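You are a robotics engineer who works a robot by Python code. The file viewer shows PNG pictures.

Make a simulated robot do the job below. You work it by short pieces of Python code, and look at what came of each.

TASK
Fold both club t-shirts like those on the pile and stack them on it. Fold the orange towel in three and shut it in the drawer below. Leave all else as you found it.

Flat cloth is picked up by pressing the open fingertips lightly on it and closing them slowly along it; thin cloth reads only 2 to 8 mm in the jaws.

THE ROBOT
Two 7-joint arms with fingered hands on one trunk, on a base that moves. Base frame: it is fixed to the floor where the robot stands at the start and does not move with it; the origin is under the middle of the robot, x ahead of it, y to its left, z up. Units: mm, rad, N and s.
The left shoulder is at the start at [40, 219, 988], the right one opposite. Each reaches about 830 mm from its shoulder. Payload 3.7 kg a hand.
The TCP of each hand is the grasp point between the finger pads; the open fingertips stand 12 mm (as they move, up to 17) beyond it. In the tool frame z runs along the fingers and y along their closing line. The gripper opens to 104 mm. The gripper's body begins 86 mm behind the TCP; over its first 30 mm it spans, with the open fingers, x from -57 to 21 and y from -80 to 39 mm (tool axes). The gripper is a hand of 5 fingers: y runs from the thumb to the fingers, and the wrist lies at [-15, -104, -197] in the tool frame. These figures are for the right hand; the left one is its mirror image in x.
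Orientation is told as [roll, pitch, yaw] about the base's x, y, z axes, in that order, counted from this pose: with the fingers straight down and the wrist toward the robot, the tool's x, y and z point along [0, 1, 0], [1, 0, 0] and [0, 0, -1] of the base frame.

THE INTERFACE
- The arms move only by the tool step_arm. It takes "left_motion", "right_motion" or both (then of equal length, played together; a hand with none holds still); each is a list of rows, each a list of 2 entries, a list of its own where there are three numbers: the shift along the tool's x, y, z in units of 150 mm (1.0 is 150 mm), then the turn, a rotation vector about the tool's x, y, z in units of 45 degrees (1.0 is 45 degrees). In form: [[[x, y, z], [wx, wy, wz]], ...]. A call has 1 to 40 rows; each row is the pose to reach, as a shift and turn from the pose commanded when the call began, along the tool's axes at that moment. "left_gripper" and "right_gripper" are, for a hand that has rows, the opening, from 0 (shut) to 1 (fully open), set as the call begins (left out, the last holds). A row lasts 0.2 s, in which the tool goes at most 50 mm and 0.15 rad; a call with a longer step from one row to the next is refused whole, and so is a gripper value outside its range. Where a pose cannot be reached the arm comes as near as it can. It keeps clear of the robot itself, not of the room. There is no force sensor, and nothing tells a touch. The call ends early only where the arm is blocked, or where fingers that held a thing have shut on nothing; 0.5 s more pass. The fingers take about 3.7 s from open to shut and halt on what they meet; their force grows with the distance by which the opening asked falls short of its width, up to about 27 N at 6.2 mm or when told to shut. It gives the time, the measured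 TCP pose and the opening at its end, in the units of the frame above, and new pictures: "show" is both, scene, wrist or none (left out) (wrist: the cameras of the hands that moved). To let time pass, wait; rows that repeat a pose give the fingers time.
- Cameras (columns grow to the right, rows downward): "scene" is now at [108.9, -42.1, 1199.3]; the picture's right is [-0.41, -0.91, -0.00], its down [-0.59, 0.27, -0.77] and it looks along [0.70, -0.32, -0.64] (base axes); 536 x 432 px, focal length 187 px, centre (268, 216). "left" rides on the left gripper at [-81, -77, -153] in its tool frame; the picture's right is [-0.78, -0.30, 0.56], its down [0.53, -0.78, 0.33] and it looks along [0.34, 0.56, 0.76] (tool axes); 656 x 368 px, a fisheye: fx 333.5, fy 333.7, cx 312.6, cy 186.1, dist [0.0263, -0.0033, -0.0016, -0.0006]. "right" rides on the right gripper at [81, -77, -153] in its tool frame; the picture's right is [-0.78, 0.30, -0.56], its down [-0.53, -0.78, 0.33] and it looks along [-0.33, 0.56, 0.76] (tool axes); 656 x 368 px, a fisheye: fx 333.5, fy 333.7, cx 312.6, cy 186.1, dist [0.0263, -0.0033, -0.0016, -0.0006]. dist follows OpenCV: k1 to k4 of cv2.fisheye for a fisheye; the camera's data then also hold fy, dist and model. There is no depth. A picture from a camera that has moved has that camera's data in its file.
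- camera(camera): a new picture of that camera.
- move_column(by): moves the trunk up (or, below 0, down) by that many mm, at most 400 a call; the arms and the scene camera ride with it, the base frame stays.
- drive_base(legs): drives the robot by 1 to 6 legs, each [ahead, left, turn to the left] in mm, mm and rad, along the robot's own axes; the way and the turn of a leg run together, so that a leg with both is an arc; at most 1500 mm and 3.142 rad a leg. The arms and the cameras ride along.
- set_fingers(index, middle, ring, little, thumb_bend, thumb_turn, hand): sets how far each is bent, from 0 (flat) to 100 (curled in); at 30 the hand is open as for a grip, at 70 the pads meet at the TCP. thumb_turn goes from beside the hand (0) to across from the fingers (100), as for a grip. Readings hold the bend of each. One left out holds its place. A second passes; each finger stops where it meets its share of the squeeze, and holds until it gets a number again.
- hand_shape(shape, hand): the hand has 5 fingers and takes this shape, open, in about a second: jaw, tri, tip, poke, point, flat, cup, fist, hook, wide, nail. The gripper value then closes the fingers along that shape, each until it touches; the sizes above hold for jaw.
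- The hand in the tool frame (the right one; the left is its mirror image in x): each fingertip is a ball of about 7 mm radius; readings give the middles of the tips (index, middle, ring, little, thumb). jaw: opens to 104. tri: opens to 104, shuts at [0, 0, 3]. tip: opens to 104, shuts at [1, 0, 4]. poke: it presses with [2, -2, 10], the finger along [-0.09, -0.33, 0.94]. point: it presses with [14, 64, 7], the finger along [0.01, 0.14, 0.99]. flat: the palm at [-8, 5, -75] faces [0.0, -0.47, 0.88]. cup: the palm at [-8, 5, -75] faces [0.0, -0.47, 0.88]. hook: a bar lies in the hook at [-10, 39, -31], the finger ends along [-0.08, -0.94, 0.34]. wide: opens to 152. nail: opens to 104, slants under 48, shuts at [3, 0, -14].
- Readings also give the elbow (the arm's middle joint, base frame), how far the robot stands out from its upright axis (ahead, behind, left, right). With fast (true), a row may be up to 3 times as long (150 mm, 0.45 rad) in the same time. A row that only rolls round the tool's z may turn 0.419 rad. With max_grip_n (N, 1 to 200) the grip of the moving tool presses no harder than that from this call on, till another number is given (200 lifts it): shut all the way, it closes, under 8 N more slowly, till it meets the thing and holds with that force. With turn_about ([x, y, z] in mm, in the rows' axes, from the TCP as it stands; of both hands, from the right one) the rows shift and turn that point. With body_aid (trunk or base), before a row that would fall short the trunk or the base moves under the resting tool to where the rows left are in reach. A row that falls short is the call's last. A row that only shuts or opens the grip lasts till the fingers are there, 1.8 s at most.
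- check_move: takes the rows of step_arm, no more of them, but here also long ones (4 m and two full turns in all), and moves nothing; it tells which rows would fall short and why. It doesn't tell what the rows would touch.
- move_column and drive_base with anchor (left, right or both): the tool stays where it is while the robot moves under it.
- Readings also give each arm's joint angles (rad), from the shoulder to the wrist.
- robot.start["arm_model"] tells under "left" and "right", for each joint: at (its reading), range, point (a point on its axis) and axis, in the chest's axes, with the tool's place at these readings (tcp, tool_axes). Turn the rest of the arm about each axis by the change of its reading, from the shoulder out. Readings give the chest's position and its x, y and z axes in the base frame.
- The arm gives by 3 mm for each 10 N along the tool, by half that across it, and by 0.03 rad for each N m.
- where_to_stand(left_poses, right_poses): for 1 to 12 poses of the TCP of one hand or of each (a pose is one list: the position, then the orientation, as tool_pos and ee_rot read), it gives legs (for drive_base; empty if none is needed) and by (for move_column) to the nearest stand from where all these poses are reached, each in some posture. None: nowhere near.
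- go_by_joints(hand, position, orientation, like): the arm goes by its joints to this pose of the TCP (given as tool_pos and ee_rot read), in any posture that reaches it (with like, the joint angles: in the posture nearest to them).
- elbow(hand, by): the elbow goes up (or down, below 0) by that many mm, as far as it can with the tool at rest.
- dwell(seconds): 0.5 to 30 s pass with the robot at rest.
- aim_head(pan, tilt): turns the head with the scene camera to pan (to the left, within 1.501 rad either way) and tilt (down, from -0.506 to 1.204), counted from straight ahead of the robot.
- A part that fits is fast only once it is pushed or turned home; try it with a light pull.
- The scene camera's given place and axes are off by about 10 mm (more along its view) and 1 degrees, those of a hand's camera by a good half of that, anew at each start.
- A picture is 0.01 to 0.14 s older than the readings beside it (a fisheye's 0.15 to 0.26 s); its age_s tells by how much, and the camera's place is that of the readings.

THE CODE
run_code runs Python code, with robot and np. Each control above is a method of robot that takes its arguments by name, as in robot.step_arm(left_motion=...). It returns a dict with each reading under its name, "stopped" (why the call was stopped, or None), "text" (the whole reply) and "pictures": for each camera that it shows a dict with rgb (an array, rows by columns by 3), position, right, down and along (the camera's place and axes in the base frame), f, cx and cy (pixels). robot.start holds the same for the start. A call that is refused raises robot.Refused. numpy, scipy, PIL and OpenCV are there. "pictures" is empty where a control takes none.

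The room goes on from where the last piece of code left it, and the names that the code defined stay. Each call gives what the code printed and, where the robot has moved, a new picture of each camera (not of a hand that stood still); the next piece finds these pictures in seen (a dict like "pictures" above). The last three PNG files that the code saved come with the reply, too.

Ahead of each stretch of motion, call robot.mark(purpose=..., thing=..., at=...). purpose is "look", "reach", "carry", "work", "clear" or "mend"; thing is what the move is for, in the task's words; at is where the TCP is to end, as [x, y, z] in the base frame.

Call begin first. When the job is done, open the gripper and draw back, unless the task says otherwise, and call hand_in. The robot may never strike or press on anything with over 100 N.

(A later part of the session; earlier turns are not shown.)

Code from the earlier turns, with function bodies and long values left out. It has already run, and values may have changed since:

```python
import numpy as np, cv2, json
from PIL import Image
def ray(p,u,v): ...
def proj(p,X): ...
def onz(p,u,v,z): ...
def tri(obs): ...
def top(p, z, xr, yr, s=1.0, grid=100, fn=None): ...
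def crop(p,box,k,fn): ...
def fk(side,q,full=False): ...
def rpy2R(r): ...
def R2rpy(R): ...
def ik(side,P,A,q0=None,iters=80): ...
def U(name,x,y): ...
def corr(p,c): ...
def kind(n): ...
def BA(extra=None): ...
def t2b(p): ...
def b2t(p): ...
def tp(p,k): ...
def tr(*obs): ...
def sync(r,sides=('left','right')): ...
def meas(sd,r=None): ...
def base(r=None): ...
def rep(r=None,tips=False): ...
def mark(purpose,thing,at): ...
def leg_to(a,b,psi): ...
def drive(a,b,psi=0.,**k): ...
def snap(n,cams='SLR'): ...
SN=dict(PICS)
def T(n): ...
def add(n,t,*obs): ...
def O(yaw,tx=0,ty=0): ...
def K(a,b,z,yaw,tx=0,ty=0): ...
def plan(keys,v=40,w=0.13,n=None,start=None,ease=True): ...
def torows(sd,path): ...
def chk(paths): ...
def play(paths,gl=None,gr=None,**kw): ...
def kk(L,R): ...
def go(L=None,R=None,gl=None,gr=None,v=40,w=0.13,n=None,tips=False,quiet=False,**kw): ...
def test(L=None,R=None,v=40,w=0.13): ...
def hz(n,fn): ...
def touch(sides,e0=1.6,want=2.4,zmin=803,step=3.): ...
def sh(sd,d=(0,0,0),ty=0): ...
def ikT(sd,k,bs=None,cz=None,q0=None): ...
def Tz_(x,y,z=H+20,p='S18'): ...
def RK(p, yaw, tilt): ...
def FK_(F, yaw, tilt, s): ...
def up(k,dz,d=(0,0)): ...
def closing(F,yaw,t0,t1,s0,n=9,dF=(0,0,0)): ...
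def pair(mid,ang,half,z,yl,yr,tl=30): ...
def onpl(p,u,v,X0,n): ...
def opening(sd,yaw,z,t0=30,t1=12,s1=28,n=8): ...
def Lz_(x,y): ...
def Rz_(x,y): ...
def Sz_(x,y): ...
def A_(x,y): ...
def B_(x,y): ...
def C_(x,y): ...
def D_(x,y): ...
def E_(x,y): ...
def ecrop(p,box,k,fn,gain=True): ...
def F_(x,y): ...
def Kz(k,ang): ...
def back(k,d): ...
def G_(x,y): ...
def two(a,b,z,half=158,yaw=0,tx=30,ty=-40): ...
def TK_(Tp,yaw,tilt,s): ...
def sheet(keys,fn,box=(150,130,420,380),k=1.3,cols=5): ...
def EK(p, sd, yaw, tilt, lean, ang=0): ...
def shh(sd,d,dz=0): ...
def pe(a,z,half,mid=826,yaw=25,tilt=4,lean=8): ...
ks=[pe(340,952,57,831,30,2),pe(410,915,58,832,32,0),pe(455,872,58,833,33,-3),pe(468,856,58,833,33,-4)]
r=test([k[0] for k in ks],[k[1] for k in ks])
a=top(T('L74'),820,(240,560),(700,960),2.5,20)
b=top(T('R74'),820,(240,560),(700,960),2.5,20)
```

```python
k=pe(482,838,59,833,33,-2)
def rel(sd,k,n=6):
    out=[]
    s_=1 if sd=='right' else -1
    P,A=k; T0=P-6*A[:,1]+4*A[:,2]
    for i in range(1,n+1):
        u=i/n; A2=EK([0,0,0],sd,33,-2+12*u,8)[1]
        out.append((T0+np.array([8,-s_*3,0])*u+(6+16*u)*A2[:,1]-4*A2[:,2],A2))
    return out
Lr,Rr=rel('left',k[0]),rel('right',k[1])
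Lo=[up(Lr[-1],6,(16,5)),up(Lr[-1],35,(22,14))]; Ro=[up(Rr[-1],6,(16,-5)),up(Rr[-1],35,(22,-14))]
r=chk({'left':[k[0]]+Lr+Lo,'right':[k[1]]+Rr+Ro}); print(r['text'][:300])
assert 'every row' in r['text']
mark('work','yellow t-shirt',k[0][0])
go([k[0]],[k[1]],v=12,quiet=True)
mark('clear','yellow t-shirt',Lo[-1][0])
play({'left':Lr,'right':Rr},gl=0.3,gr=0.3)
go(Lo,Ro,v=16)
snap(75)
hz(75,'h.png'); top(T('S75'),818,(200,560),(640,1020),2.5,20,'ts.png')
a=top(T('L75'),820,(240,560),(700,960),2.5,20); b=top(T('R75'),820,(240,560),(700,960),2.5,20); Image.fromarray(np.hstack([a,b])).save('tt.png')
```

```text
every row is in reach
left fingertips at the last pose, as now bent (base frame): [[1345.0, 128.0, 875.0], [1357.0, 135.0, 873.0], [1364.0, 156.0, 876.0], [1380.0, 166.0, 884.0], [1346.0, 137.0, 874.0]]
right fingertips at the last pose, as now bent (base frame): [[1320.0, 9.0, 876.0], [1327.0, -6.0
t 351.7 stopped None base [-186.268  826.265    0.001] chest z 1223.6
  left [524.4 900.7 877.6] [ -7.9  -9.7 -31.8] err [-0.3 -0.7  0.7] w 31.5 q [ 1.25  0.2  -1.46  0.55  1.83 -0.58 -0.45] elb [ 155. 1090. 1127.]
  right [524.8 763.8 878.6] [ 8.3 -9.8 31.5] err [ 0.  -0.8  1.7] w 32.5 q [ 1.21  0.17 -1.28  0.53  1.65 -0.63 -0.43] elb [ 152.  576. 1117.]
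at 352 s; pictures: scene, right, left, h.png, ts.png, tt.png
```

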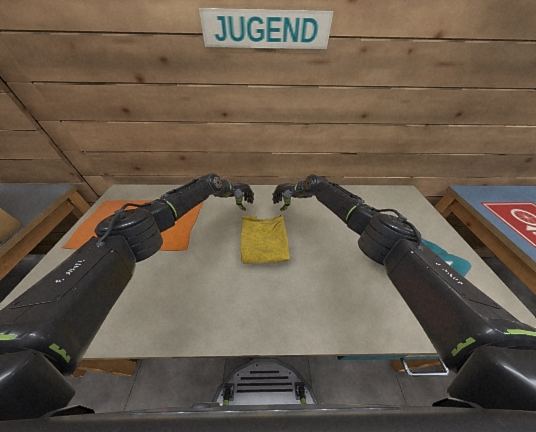

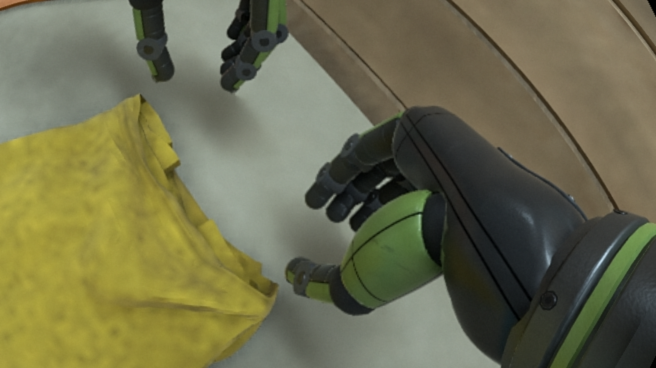

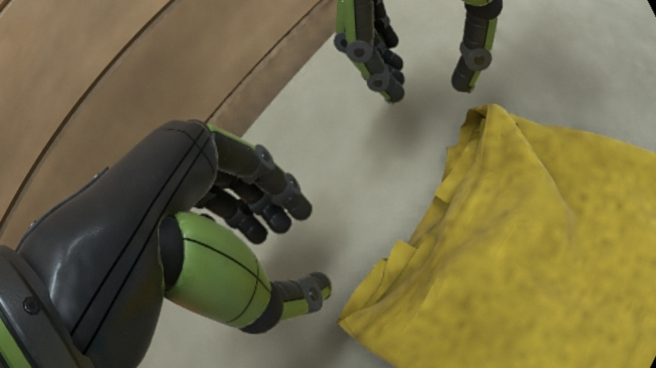

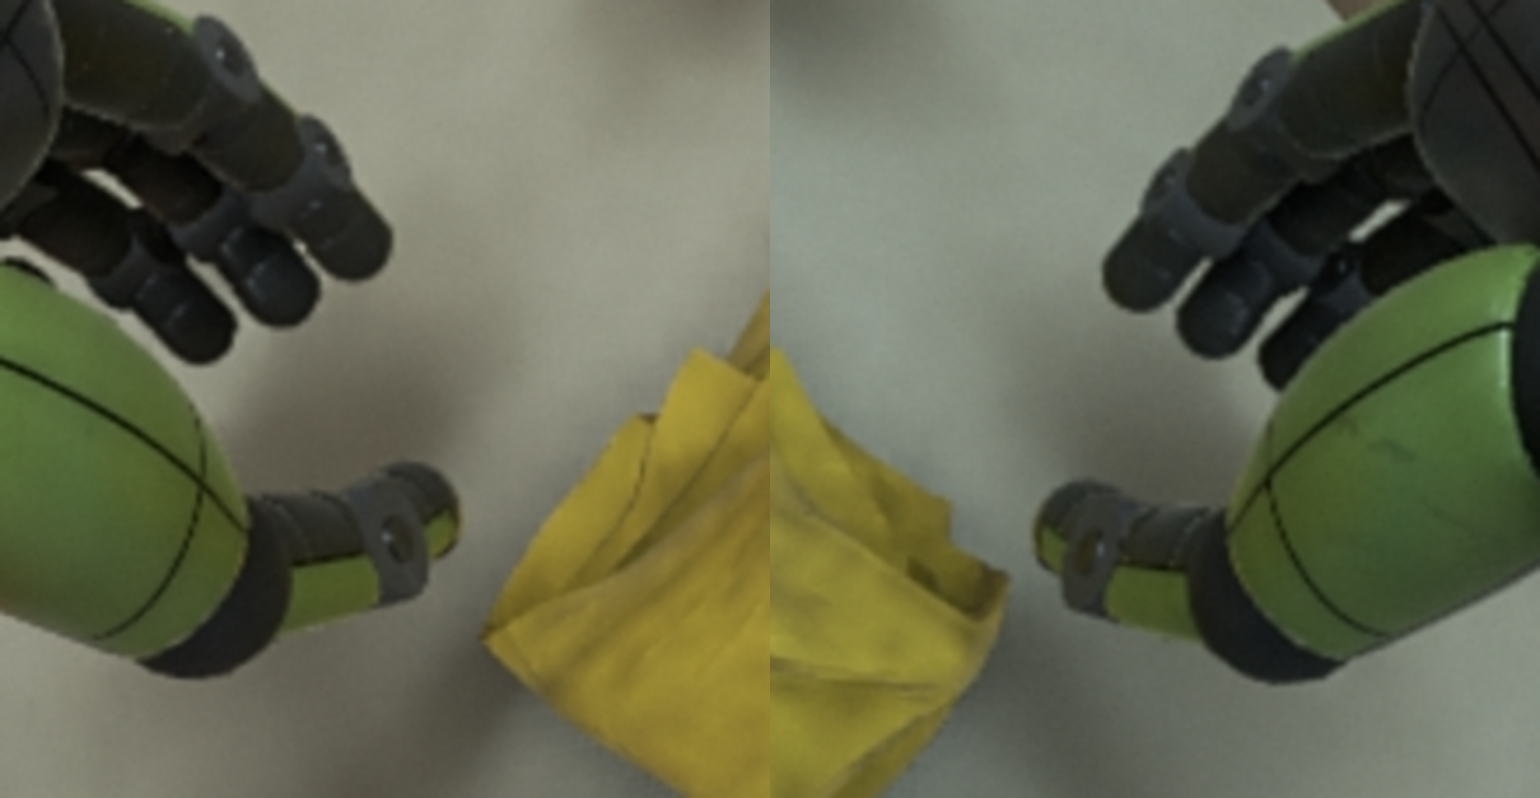

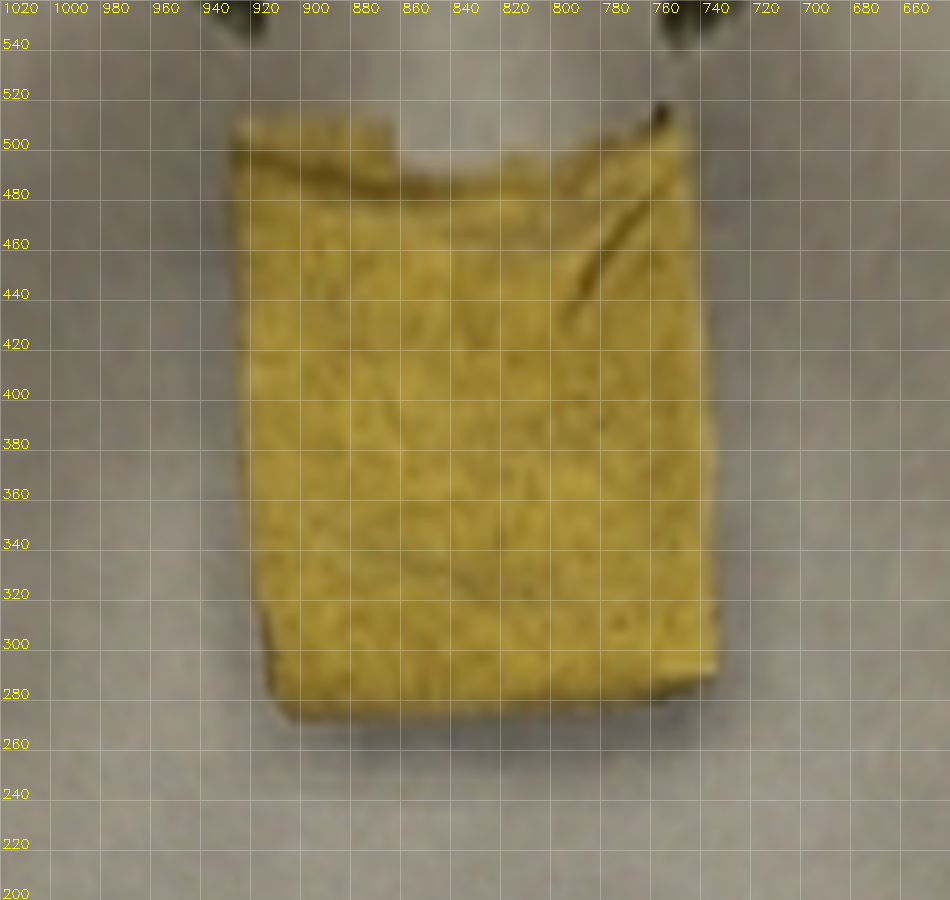

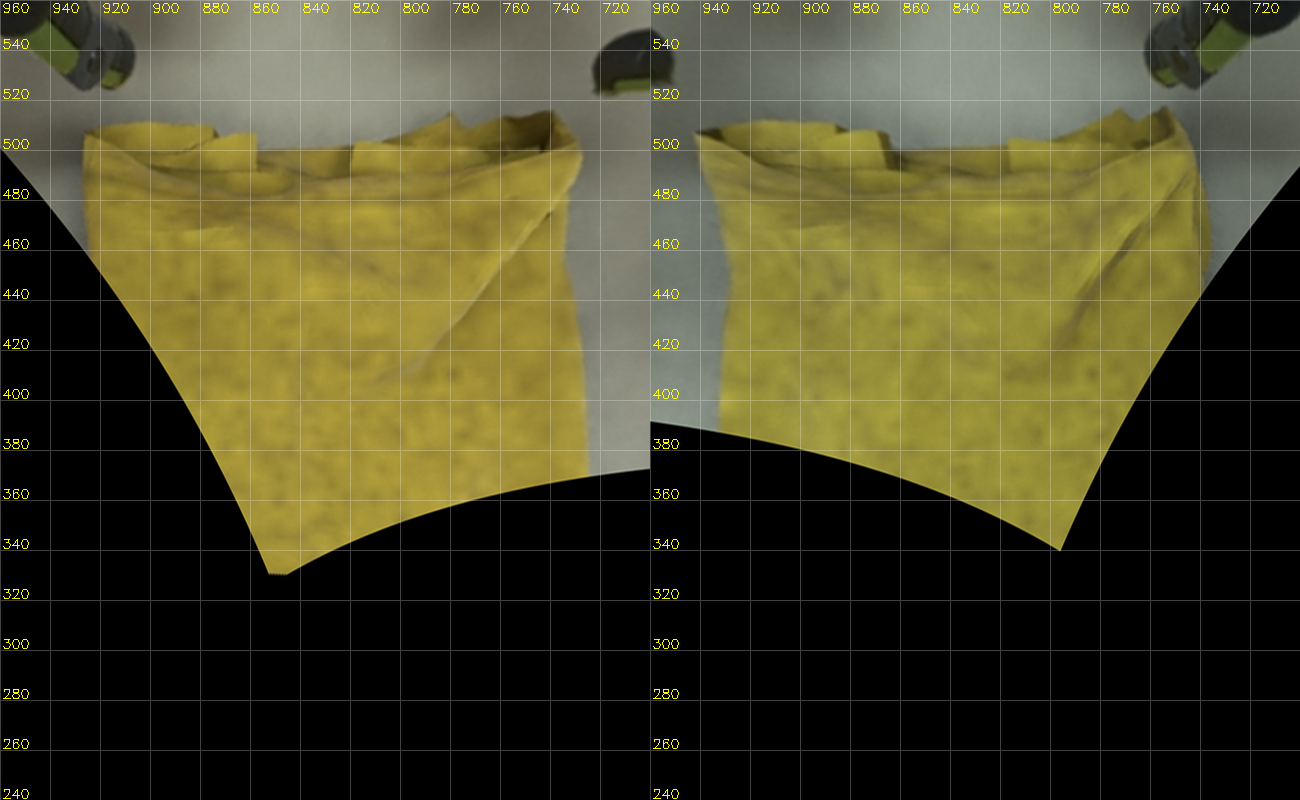

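```python
L=[EK([470,960,925],'left',36,4,4),K(330,1010,940,-35)]
R=[K(470,800,905,55),K(386,830,858,92)]
r=test(L,R)
sp=[K(386,830,824,92),K(350,800,824,55),K(300,730,824,5),K(265,665,824,-35),K(250,640,824,-58)]
r=test(None,R+sp)
print([ikT('right',k) for k in sp])
```

```text
every row is in reach
left fingertips at the last pose, as now bent (base frame): [[1193.0, 262.0, 937.0], [1206.0, 274.0, 937.0], [1218.0, 285.0, 941.0], [1231.0, 294.0, 953.0], [1166.0, 301.0, 938.0]]
right fingertips at the last pose, as now bent (base frame): [[1196.0, 119.0, 855.0], [1212.0, 116.0, 855.0], [1229.0, 112.0, 859.0], [1243.0, 112.0, 871.0], [1193.0, 72.0, 857.0]]
every row is in reach
right fingertips at the last pose, as now bent (base frame): [[1036.0, -80.0, 821.0], [1020.0, -85.0, 821.0], [1004.0, -91.0, 825.0], [991.0, -98.0, 837.0], [1015.0, -37.0, 823.0]]
[(array([ 1.14,  0.05, -1.27,  0.53,  1.77, -1.12, -1.36]), np.float64(0.1), np.float64(0.0)), (array([ 1.15,  0.45, -1.59,  1.34,  1.26, -0.65, -0.02]), np.float64(0.1), np.float64(0.0)), (array([ 1.03,  0.61, -1.56,  1.8 ,  0.43, -1.17,  1.34]), np.float64(0.0), np.float64(0.0)), (array([ 0.91,  0.62, -1.46,  1.89,  0.36, -1.67,  1.87]), np.float64(0.0), np.float64(0.0)), (array([ 0.85,  0.57, -1.36,  1.84,  0.41, -1.91,  2.14]), np.float64(0.0), np.float64(0.0))]
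at 352 s; pictures: scene
```

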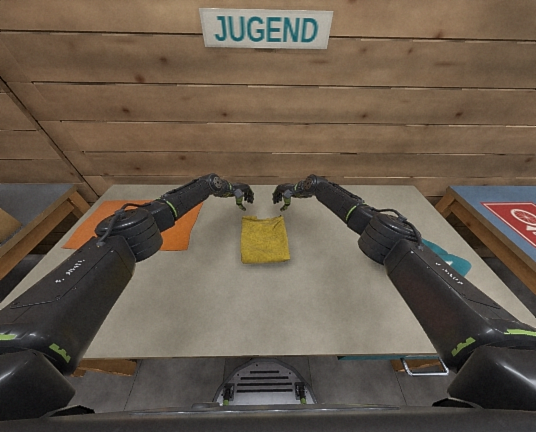

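```python
mark('reach','yellow t-shirt',(386,830,830))
go(L+[K(320,1010,940,-33)],R+[K(386,830,834,92)],gr=1.0,v=30,w=0.1,quiet=True)
touch(['right'],e0=0.6,want=2.2)
rep(tips=True)
snap(76,'SR'); crop(SN['R76'],(150,20,560,368),3,'r.png')
```

```text
touch {'right': (np.float64(830.5), np.float64(828.3))}
t 357.3 stopped None base [-186.268  826.265    0.001] chest z 1220.0
  left [ 319.8 1009.5  940.8] [ -0.1  -0.2 -32.9] err [-0.2 -0.5  0.8] w 31.5 q [ 1.61  0.95 -1.88  1.89  1.15 -0.71  0.57] elb [  55. 1295. 1221.]
     tips [[-5.9, 23.2, 3.9], [11.1, 24.0, 4.1], [27.8, 22.7, 0.0], [43.2, 25.2, -12.3], [-0.8, -23.8, 3.3]] [58.0, 58.0, 58.0, 58.0, 58.0, 100.0]
  right [386.1 829.6 830.5] [-0.1  0.  92. ] err [ 0.1 -0.4  2.2] w 97.2 q [ 1.16  0.11 -1.34  0.66  1.81 -1.1  -1.29] elb [ 148.  593. 1099.]
     tips [[6.0, 59.0, 2.4], [-11.5, 59.2, 2.9], [-28.4, 58.5, -0.2], [-43.0, 56.8, -19.3], [0.4, -59.5, 1.1]] [30.0, 30.0, 30.0, 31.0, 34.0, 97.0]
at 359 s; pictures: scene, right, left, r.png
```

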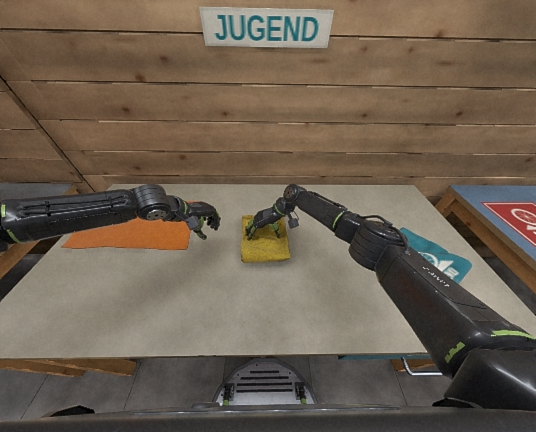

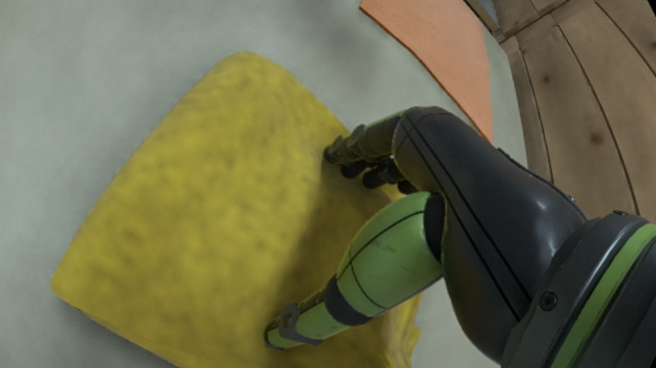

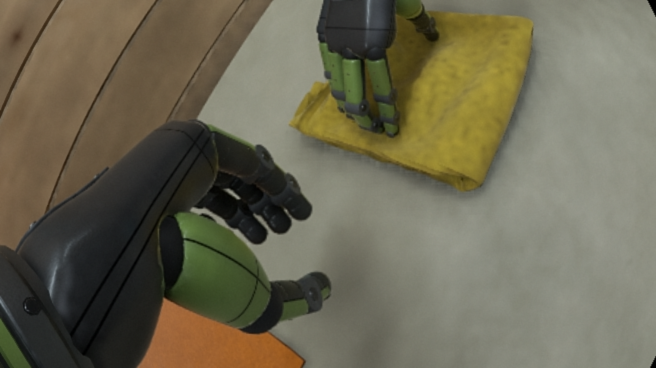

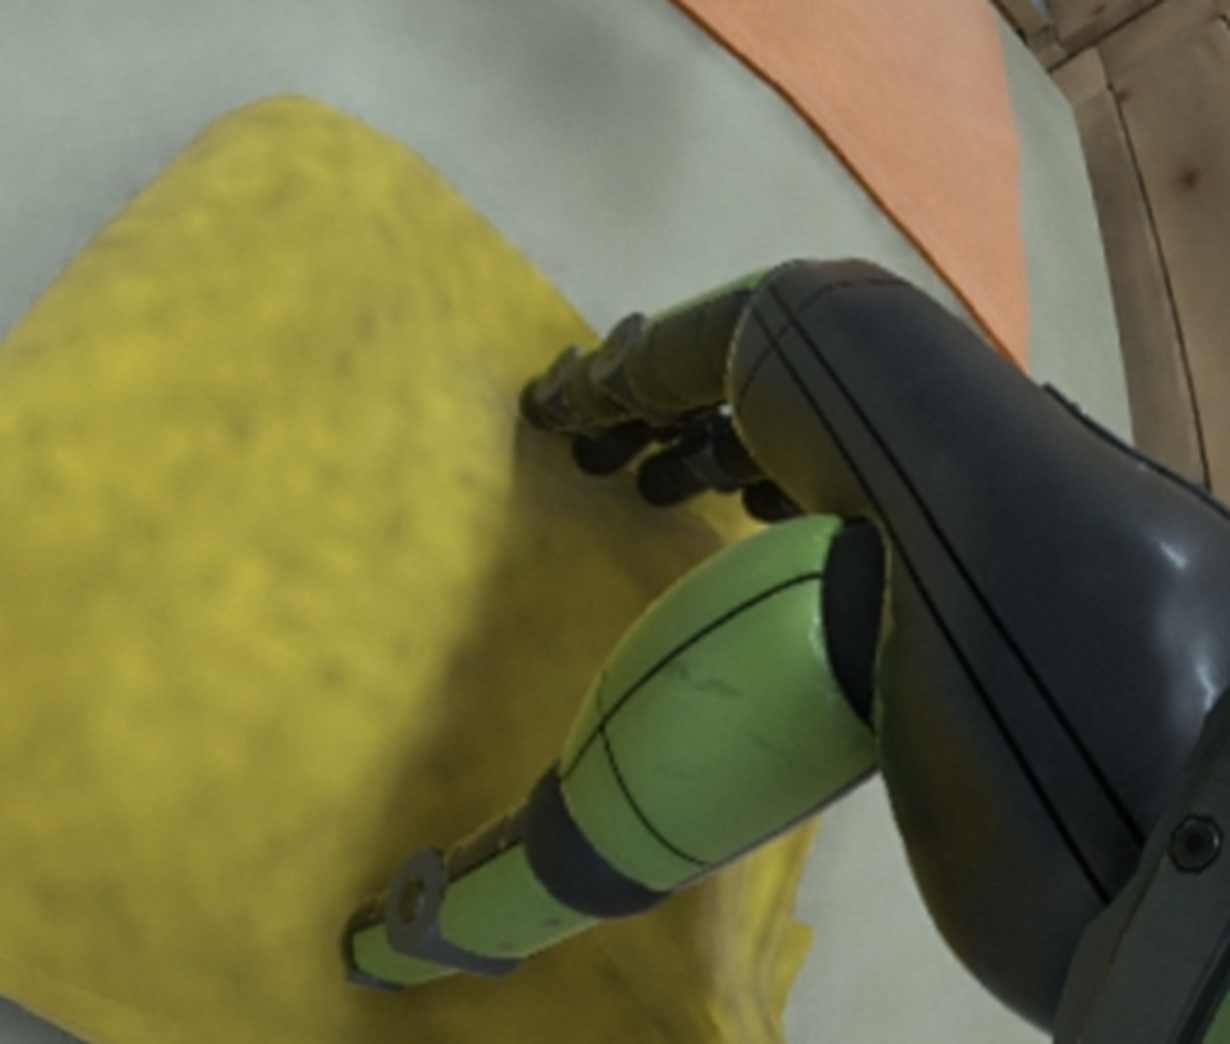

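```python
mark('work','yellow t-shirt',(250,640,825))
go(None,[K(385,829,826,90),K(355,803,825,60),K(330,770,824.5,32)],v=16,w=0.085)
snap(77,'SR'); top(T('S77'),818,(100,560),(500,1020),2,20,'ts.png')
```

```text
t 362.7 stopped None base [-186.268  826.265    0.001] chest z 1220.9
  left [ 319.7 1009.3  940.8] [ -0.1  -0.2 -32.9] err [-0.3 -0.7  0.8] w 31.5 q [ 1.6   0.95 -1.88  1.88  1.15 -0.7   0.57] elb [  55. 1294. 1222.]
  right [330.1 769.3 825.9] [-0.2 -0.2 31.9] err [ 0.1 -0.7  1.4] w 97.5 q [ 1.05  0.57 -1.5   1.63  0.7  -0.86  0.72] elb [  96.  455. 1085.]
at 364 s; pictures: scene, right, ts.png
```

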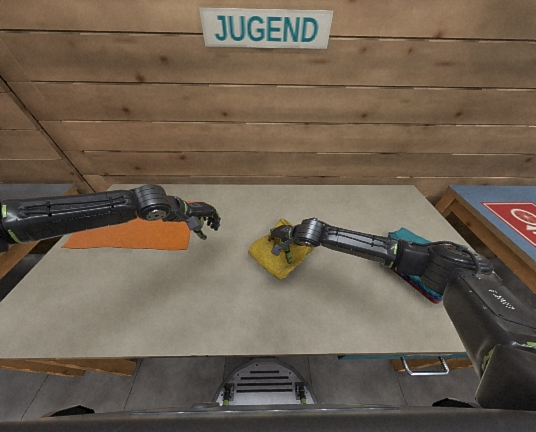

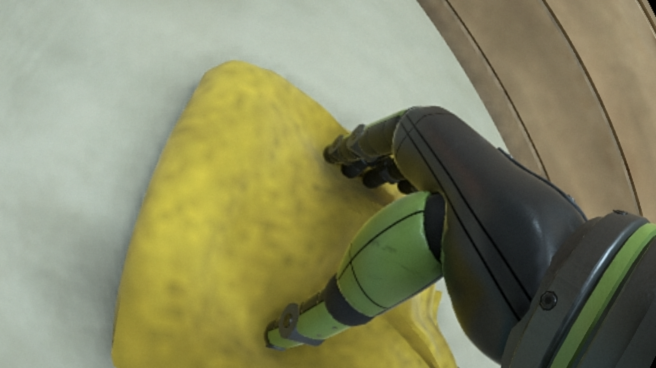

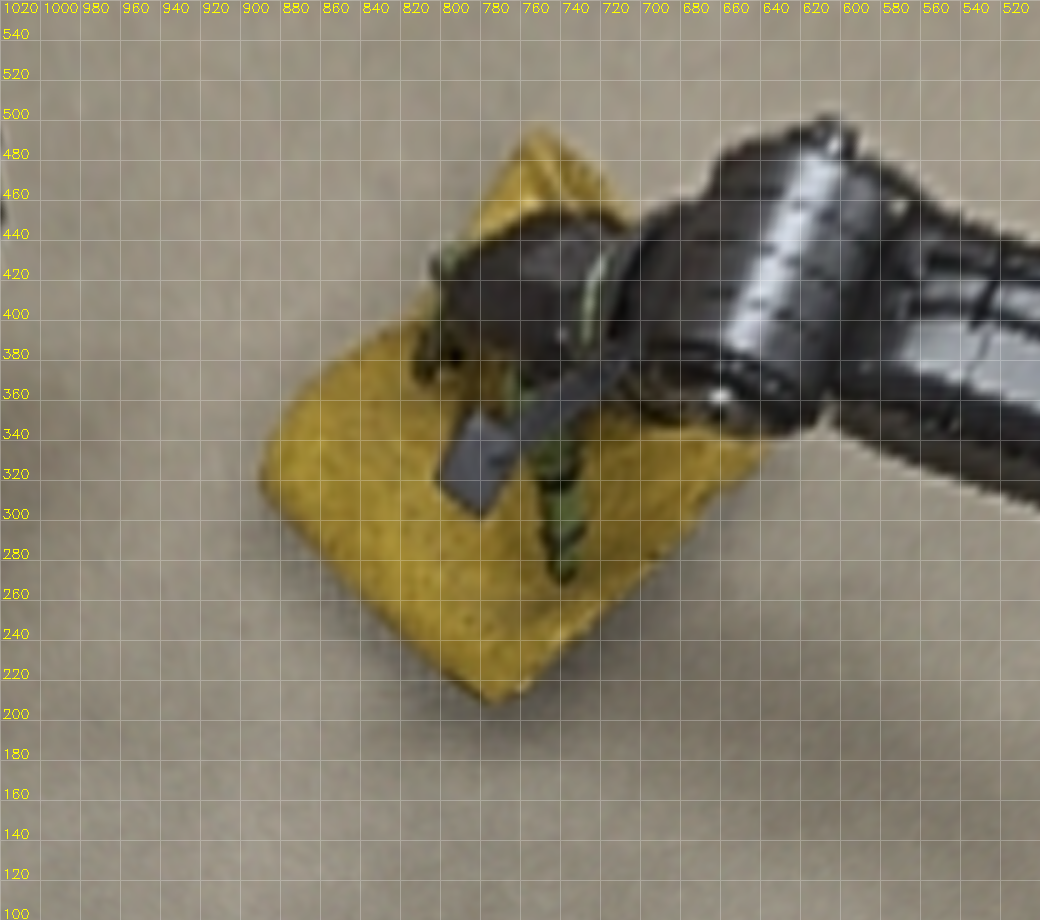

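```python
sp=[RK([329,768,821.5],31,1.5),RK([305,735,821.5],5,1.5),RK([275,685,821],-30,1.5),RK([255,650,821],-68,1.5)]
r=test(None,sp); print([ikT('right',k) for k in sp]); print(np.round(robot.start['arm_model']['right']['range'],2))
go(None,sp[:1],quiet=True,n=2); rep(tips=True)
go(None,sp[1:2],v=16,w=0.075)
snap(78,'SR'); top(T('S78'),818,(100,560),(500,1020),2,20,'ts.png')
```

```text
every row is in reach
right fingertips at the last pose, as now bent (base frame): [[1045.0, -109.0, 820.0], [1028.0, -111.0, 819.0], [1011.0, -115.0, 823.0], [996.0, -114.0, 842.0], [1022.0, 4.0, 818.0]]
[(array([ 1.03,  0.57, -1.49,  1.62,  0.66, -0.83,  0.75]), np.float64(0.2), np.float64(0.001)), (array([ 0.9 ,  0.59, -1.41,  1.79,  0.36, -1.2 ,  1.25]), np.float64(0.1), np.float64(0.0)), (array([ 0.79,  0.55, -1.31,  1.86,  0.23, -1.67,  1.7 ]), np.float64(0.0), np.float64(0.0)), (array([ 0.94,  0.49, -1.44,  1.73,  0.53, -1.98,  2.34]), np.float64(0.5), np.float64(0.001))]
[[-1.15  2.97]
 [-0.4   2.57]
 [-2.57  2.57]
 [ 0.03  2.51]
 [-2.86  2.86]
 [-2.01  2.01]
 [-3.    3.  ]]
t 367.6 stopped None base [-186.171  826.287    0.001] chest z 1220.9
  left [ 319.7 1009.4  940.8] [ -0.1  -0.2 -32.9] err [-0.3 -0.6  0.8] w 31.5 q [ 1.6   0.95 -1.88  1.88  1.15 -0.7   0.57] elb [  55. 1294. 1222.]
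     tips [[-5.9, 23.2, 3.9], [11.1, 24.0, 4.1], [27.8, 22.7, 0.0], [43.2, 25.2, -12.3], [-0.8, -23.8, 3.3]] [58.0, 58.0, 58.0, 58.0, 58.0, 100.0]
  right [328.5 769.1 823.8] [ 0.1 -1.5 31.1] err [-0.5  1.1  2.3] w 95.4 q [ 1.04  0.58 -1.51  1.65  0.65 -0.84  0.77] elb [  94.  452. 1084.]
     tips [[6.0, 59.0, 2.4], [-10.8, 59.1, 2.4], [-27.7, 59.8, -0.5], [-43.0, 56.8, -19.3], [0.0, -54.6, 2.2]] [30.0, 30.0, 30.0, 31.0, 37.0, 97.0]
t 370.1 stopped None base [-186.171  826.287    0.001] chest z 1221.4
  left [ 319.9 1009.3  940.9] [ -0.1  -0.2 -32.9] err [-0.1 -0.7  0.9] w 31.5 q [ 1.6   0.95 -1.88  1.88  1.15 -0.7   0.57] elb [  56. 1294. 1222.]
  right [304.7 735.6 823.6] [ 0.1 -1.6  5.1] err [-0.3  0.6  2.1] w 93.6 q [ 0.91  0.6  -1.41  1.81  0.35 -1.21  1.26] elb [  72.  446. 1057.]
at 371 s; pictures: scene, right, ts.png
```

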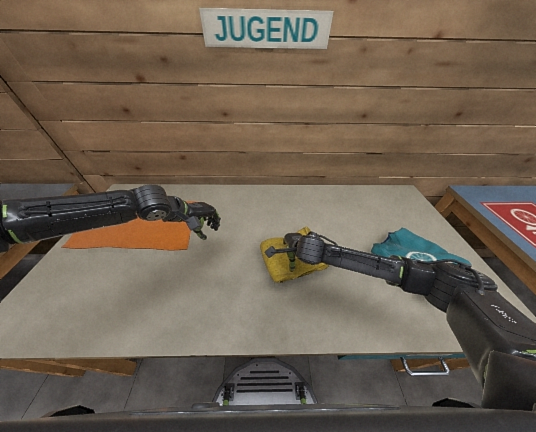

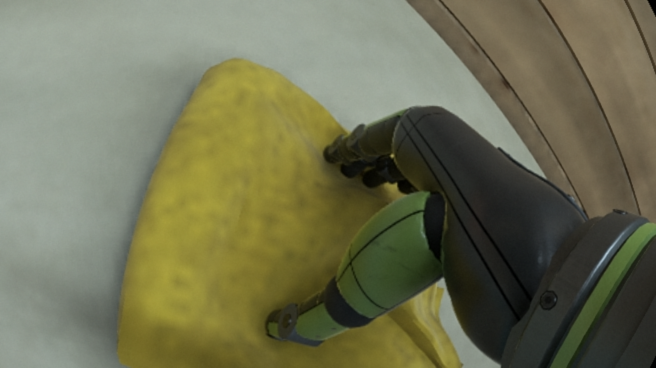

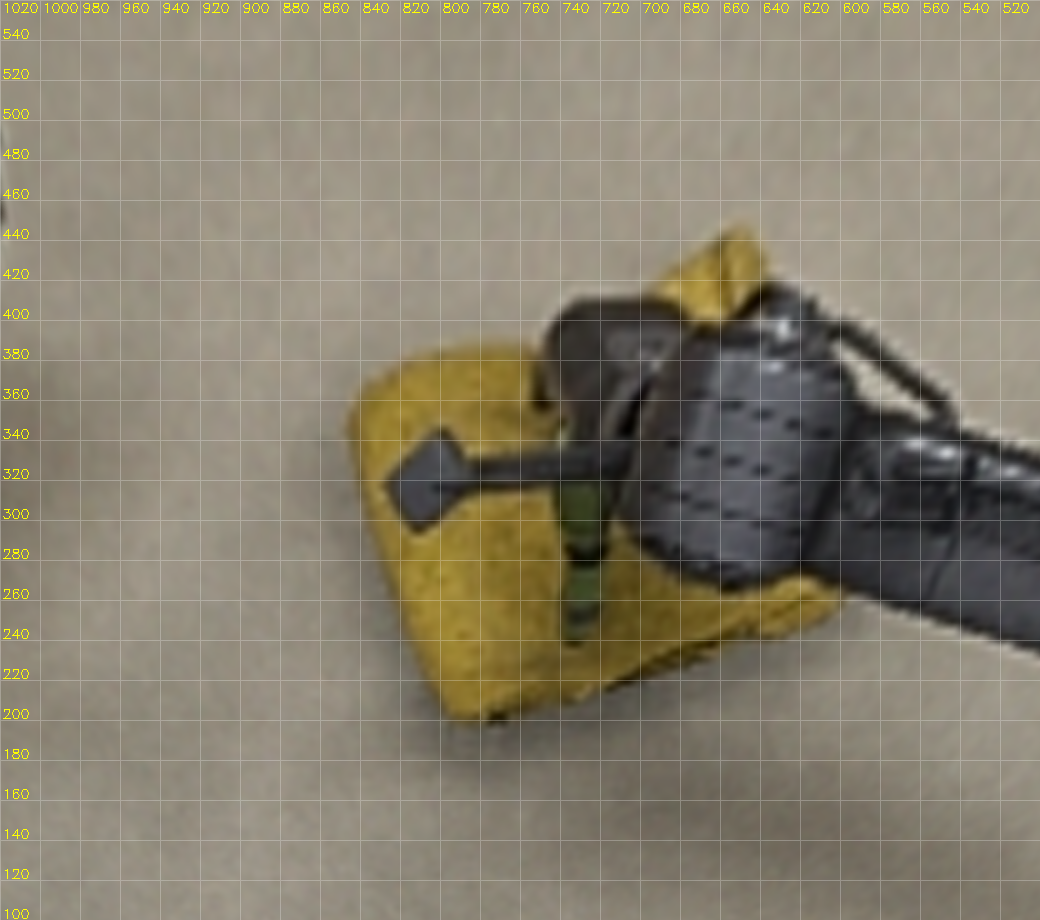

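```python
go(None,[RK([275,685,821],-30,1.5),RK([255,650,821],-66,1.5)],v=16,w=0.08,quiet=True)
mark('clear','yellow t-shirt',(300,600,915))
R=[RK([255,650,850],-65,1),K(275,625,895,-40),K(310,590,915,10)]
go(None,R,v=35)
snap(79); top(T('S79'),818,(60,500),(420,860),2.2,20,'ts.png')
crop(SN['R79'],(100,0,560,368),3,'r.png')
```

```text
t 382.4 stopped None base [-186.268  826.265    0.001] chest z 1220.5
  left [ 319.7 1008.4  941. ] [ -0.1  -0.2 -32.9] err [-0.3 -1.6  1. ] w 31.5 q [ 1.6   0.95 -1.88  1.88  1.15 -0.7   0.57] elb [  56. 1294. 1222.]
  right [308.7 589.8 915.9] [ 0.  -0.1  9.9] err [-1.3 -0.2  0.9] w 100.6 q [ 1.25  1.07 -1.54  1.97  0.8  -0.96  0.95] elb [  15.  341. 1169.]
at 382 s; pictures: scene, right, ts.png, r.png
```

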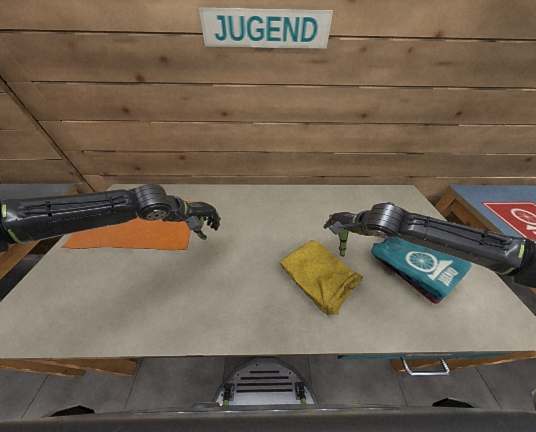

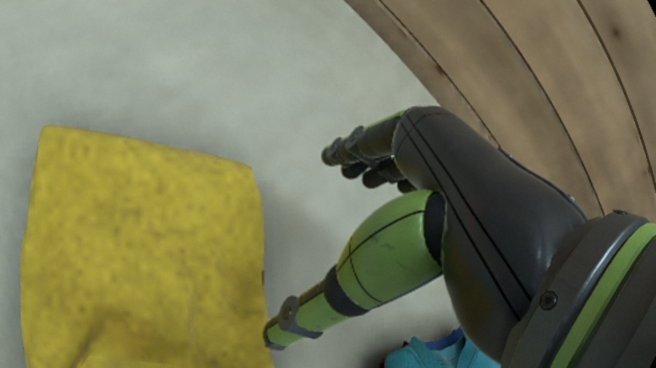

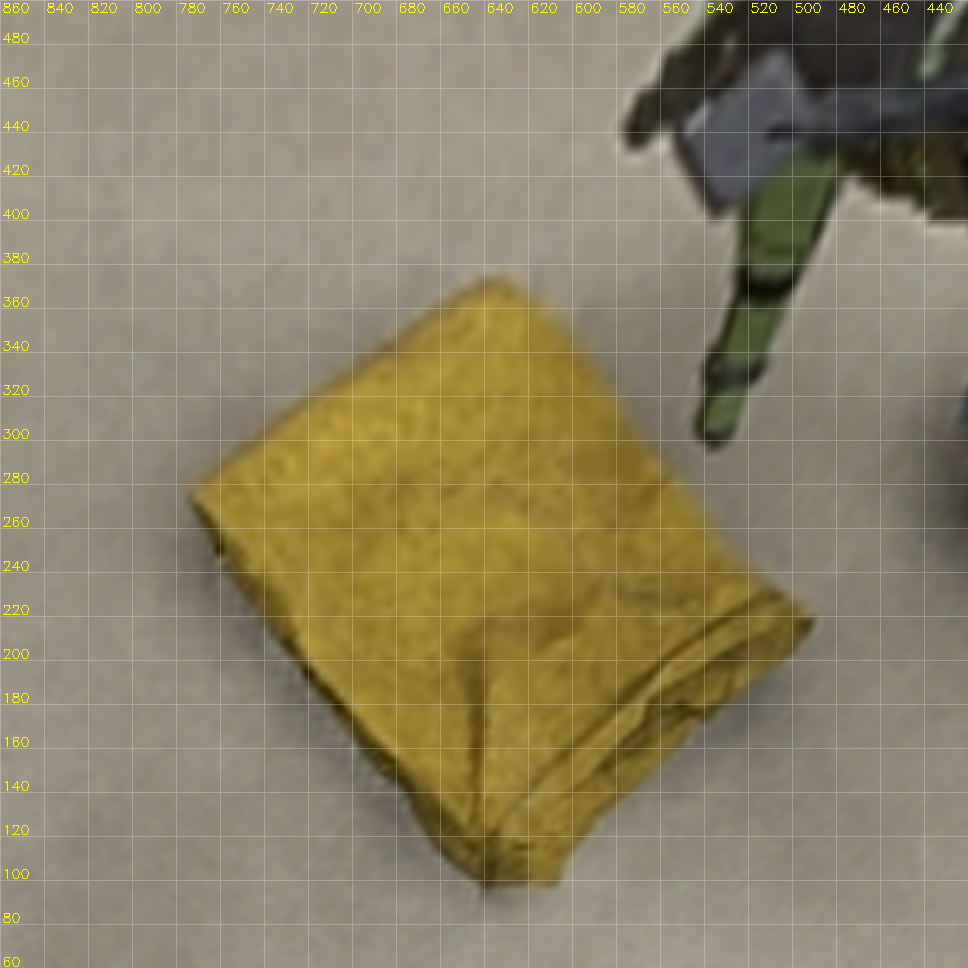

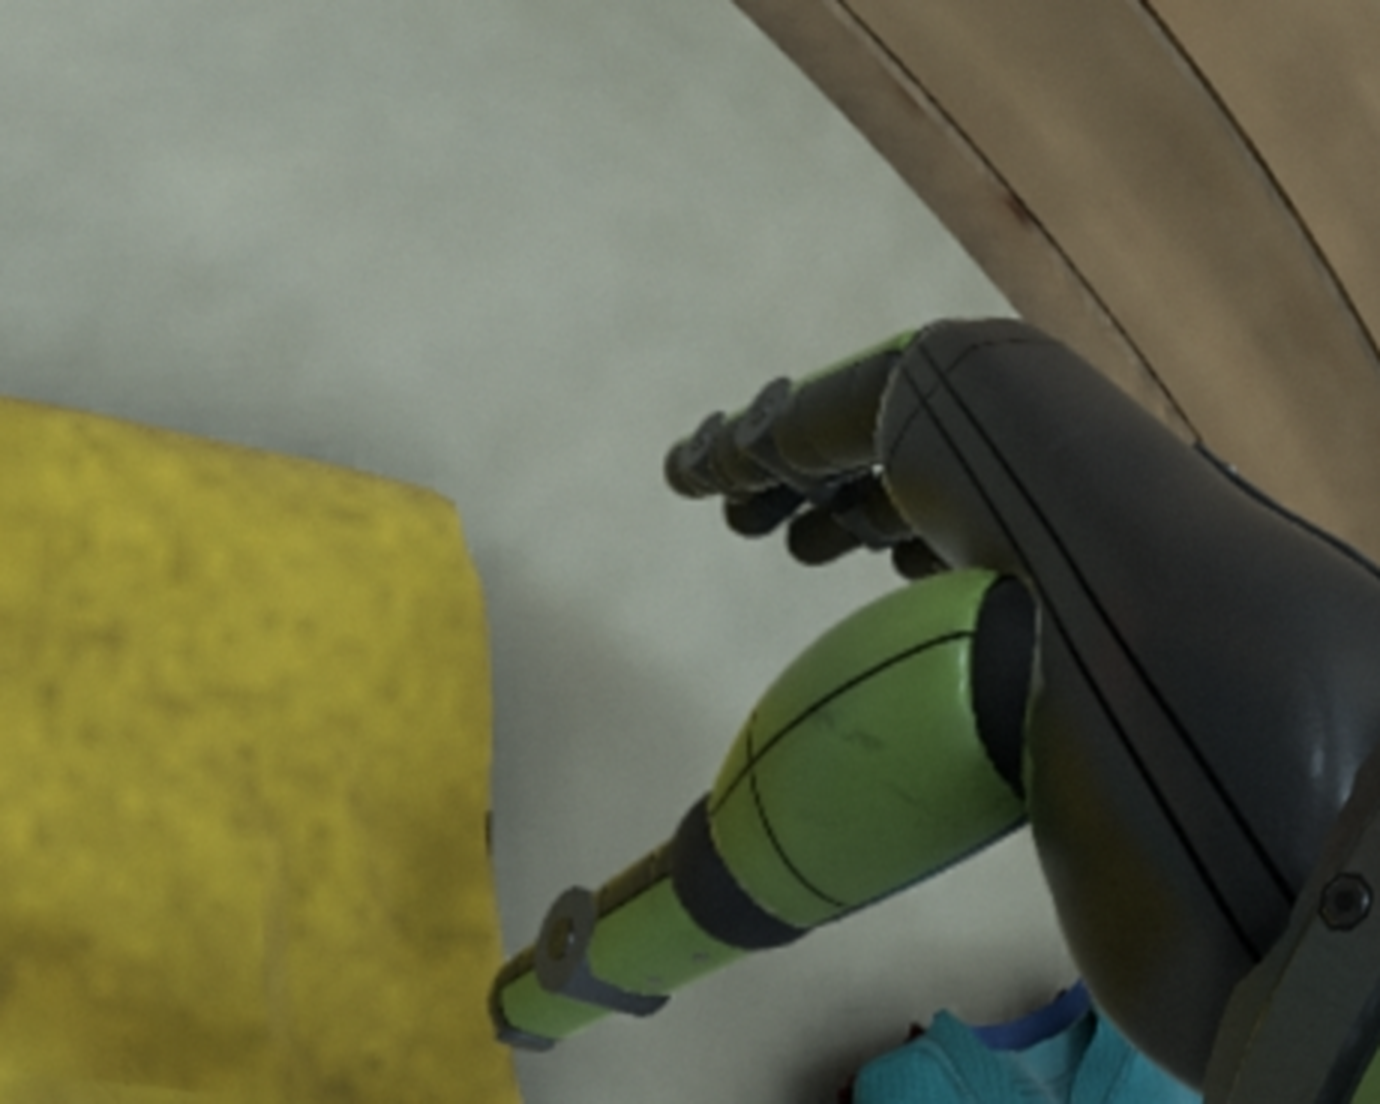

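```python
for yaw,tilt,lean in [(30,-10,10),(30,-22,10),(35,-10,10),(35,-22,10),(35,-22,14),(40,-22,10),(40,-10,10)]:
    k=EK([0,0,0],'right',yaw,tilt,lean); A=k[1]
    print(yaw,tilt,lean,'cam',(A@[81,-77,-153]).round(),'wrist',(A@[-15,-104,-197]).round(),'tips',[(A@np.array(t)).round(0).tolist() for t in ([6,29,4],[-11,29,4],[-28,29,0],[0,-29,3])])
def PE(mid,z,ang,half,yaw,tilt,lean):
    l=np.array([-np.sin(np.radians(ang)),np.cos(np.radians(ang))]); m=np.array(mid,float)
    return EK([*(m+half*l),z],'left',yaw,tilt,lean,ang),EK([*(m-half*l),z],'right',yaw,tilt,lean,ang)
d34=np.array([np.cos(np.radians(34)),np.sin(np.radians(34))]); PC=np.array([262,282.])
print('pinch'); k=PE((312,694),820,35,52,35,-12,10); print(ikT('left',k[0]),ikT('right',k[1]))
for bs in ([-265,230,0.3],[-265,200,0.45],[-280,260,0.25]):
    print(bs); ql=qr=None
    for s,z,tl in [(125,1120,20),(105,1085,22),(20,1050,28),(-60,970,35),(-100,895,38)]:
        k=PE(PC+s*d34,z,34,58,30,tl,8)
        a=ikT('left',k[0],np.array(bs),1220,ql); b=ikT('right',k[1],np.array(bs),1220,qr); ql,qr=a[0],b[0]
        print('  ',s,a[0],a[1:],b[0],b[1:])
top(T('R79'),815,(200,440),(560,820),3.5,20,'tr.png')
top(T('L79'),815,(60,440),(460,820),2.5,20,'tl.png')
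```

```text
30 -10 10 cam [-68.  20. 176.] wrist [-33. -79. 206.] tips [[20.0, 20.0, -8.0], [29.0, 6.0, -11.0], [38.0, -9.0, -10.0], [-25.0, -15.0, 2.0]]
30 -22 10 cam [-37.  36. 182.] wrist [  7. -57. 216.] tips [[18.0, 20.0, -13.0], [26.0, 6.0, -16.0], [36.0, -9.0, -16.0], [-24.0, -15.0, 8.0]]
35 -10 10 cam [-70.  14. 176.] wrist [-26. -81. 206.] tips [[19.0, 22.0, -8.0], [28.0, 8.0, -11.0], [39.0, -5.0, -10.0], [-24.0, -17.0, 2.0]]
35 -22 10 cam [-40.  33. 182.] wrist [ 12. -57. 216.] tips [[16.0, 21.0, -13.0], [26.0, 8.0, -16.0], [37.0, -6.0, -16.0], [-22.0, -17.0, 8.0]]
35 -22 14 cam [-33.  22. 185.] wrist [ 21. -69. 211.] tips [[15.0, 22.0, -13.0], [25.0, 9.0, -17.0], [36.0, -5.0, -17.0], [-22.0, -18.0, 8.0]]
40 -22 10 cam [-43.  29. 182.] wrist [ 17. -55. 216.] tips [[14.0, 23.0, -13.0], [25.0, 10.0, -16.0], [37.0, -2.0, -16.0], [-21.0, -19.0, 8.0]]
40 -10 10 cam [-71.   8. 176.] wrist [-19. -83. 206.] tips [[17.0, 24.0, -8.0], [27.0, 11.0, -11.0], [39.0, -2.0, -10.0], [-22.0, -19.0, 2.0]]
pinch
(array([ 1.23,  0.11, -1.76,  1.42,  0.81, -1.1 ,  1.59]), np.float64(0.0), np.float64(0.0)) (array([ 1.23,  0.55, -1.6 ,  1.02,  1.9 , -1.06, -0.88]), np.float64(0.0), np.float64(0.0))
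[-265, 230, 0.3]
   125 [ 1.71  0.38 -1.62  1.57  0.84 -0.99  1.3 ] (np.float64(0.3), np.float64(0.001)) [ 1.51  0.64 -1.3   1.15  1.89 -0.86 -0.37] (np.float64(0.1), np.float64(0.0))
   105 [ 1.65  0.4  -1.66  1.67  0.66 -1.02  1.45] (np.float64(0.0), np.float64(0.0)) [ 1.42  0.73 -1.3   1.31  1.87 -0.75 -0.36] (np.float64(0.1), np.float64(0.0))
   20 [ 1.55  0.38 -1.72  1.99  0.34 -1.29  1.74] (np.float64(0.0), np.float64(0.0)) [ 1.25  1.03 -1.3   1.73  1.82 -0.49 -0.3 ] (np.float64(0.0), np.float64(0.0))
   -60 [ 1.33  0.24 -1.91  2.09 -0.09 -1.59  1.95] (np.float64(0.1), np.float64(0.0)) [ 0.71  1.22 -1.06  1.94  2.15 -0.21 -0.84] (np.float64(0.3), np.float64(0.001))
   -100 [ 1.15  0.14 -2.08  1.97 -0.33 -1.68  2.06] (np.float64(0.5), np.float64(0.001)) [ 0.1   1.08 -0.58  1.88  2.41 -0.29 -1.39] (np.float64(0.3), np.float64(0.001))
[-265, 200, 0.45]
   125 [ 1.71  0.23 -1.62  1.4   0.92 -0.87  1.15] (np.float64(0.2), np.float64(0.001)) [ 1.52  0.83 -1.34  1.31  1.83 -0.8  -0.23] (np.float64(0.2), np.float64(0.0))
   105 [ 1.64  0.26 -1.65  1.52  0.73 -0.88  1.32] (np.float64(0.1), np.float64(0.0)) [ 1.43  0.92 -1.35  1.45  1.8  -0.67 -0.22] (np.float64(0.0), np.float64(0.0))
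   20 [ 1.53  0.3  -1.69  1.88  0.35 -1.14  1.65] (np.float64(0.0), np.float64(0.0)) [ 1.29  1.21 -1.39  1.85  1.69 -0.39 -0.1 ] (np.float64(0.0), np.float64(0.0))
   -60 [ 1.29  0.22 -1.86  2.03 -0.11 -1.41  1.86] (np.float64(0.1), np.float64(0.0)) [ 1.11  1.4  -1.61  2.04  1.26  0.09  0.15] (np.float64(0.3), np.float64(0.002))
   -100 [ 1.11  0.16 -2.02  1.94 -0.39 -1.49  1.97] (np.float64(0.5), np.float64(0.0)) [ 0.87  1.37 -1.66  1.97  1.27  0.39 -0.03] (np.float64(0.4), np.float64(0.001))
[-280, 260, 0.25]
   125 [ 1.71  0.35 -1.62  1.53  0.82 -1.03  1.33] (np.float64(0.0), np.float64(0.0)) [ 1.51  0.57 -1.27  1.01  1.96 -0.93 -0.52] (np.float64(0.5), np.float64(0.001))
   105 [ 1.65  0.36 -1.66  1.64  0.65 -1.06  1.48] (np.float64(0.0), np.float64(0.0)) [ 1.42  0.67 -1.27  1.18  1.95 -0.82 -0.51] (np.float64(0.1), np.float64(0.0))
   20 [ 1.56  0.33 -1.73  1.93  0.35 -1.33  1.77] (np.float64(0.0), np.float64(0.0)) [ 1.22  0.98 -1.24  1.62  1.96 -0.58 -0.49] (np.float64(0.1), np.float64(0.0))
   -60 [ 1.35  0.17 -1.92  2.02 -0.04 -1.62  1.99] (np.float64(0.0), np.float64(0.0)) [ 0.71  1.17 -1.01  1.83  2.3  -0.34 -1.02] (np.float64(0.4), np.float64(0.001))
   -100 [ 1.17  0.07 -2.08  1.9  -0.25 -1.71  2.1 ] (np.float64(0.4), np.float64(0.001)) [ 0.24  1.09 -0.69  1.77  2.56 -0.39 -1.51] (np.float64(0.1), np.float64(0.0))
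at 382 s; pictures: tr.png, tl.png
```

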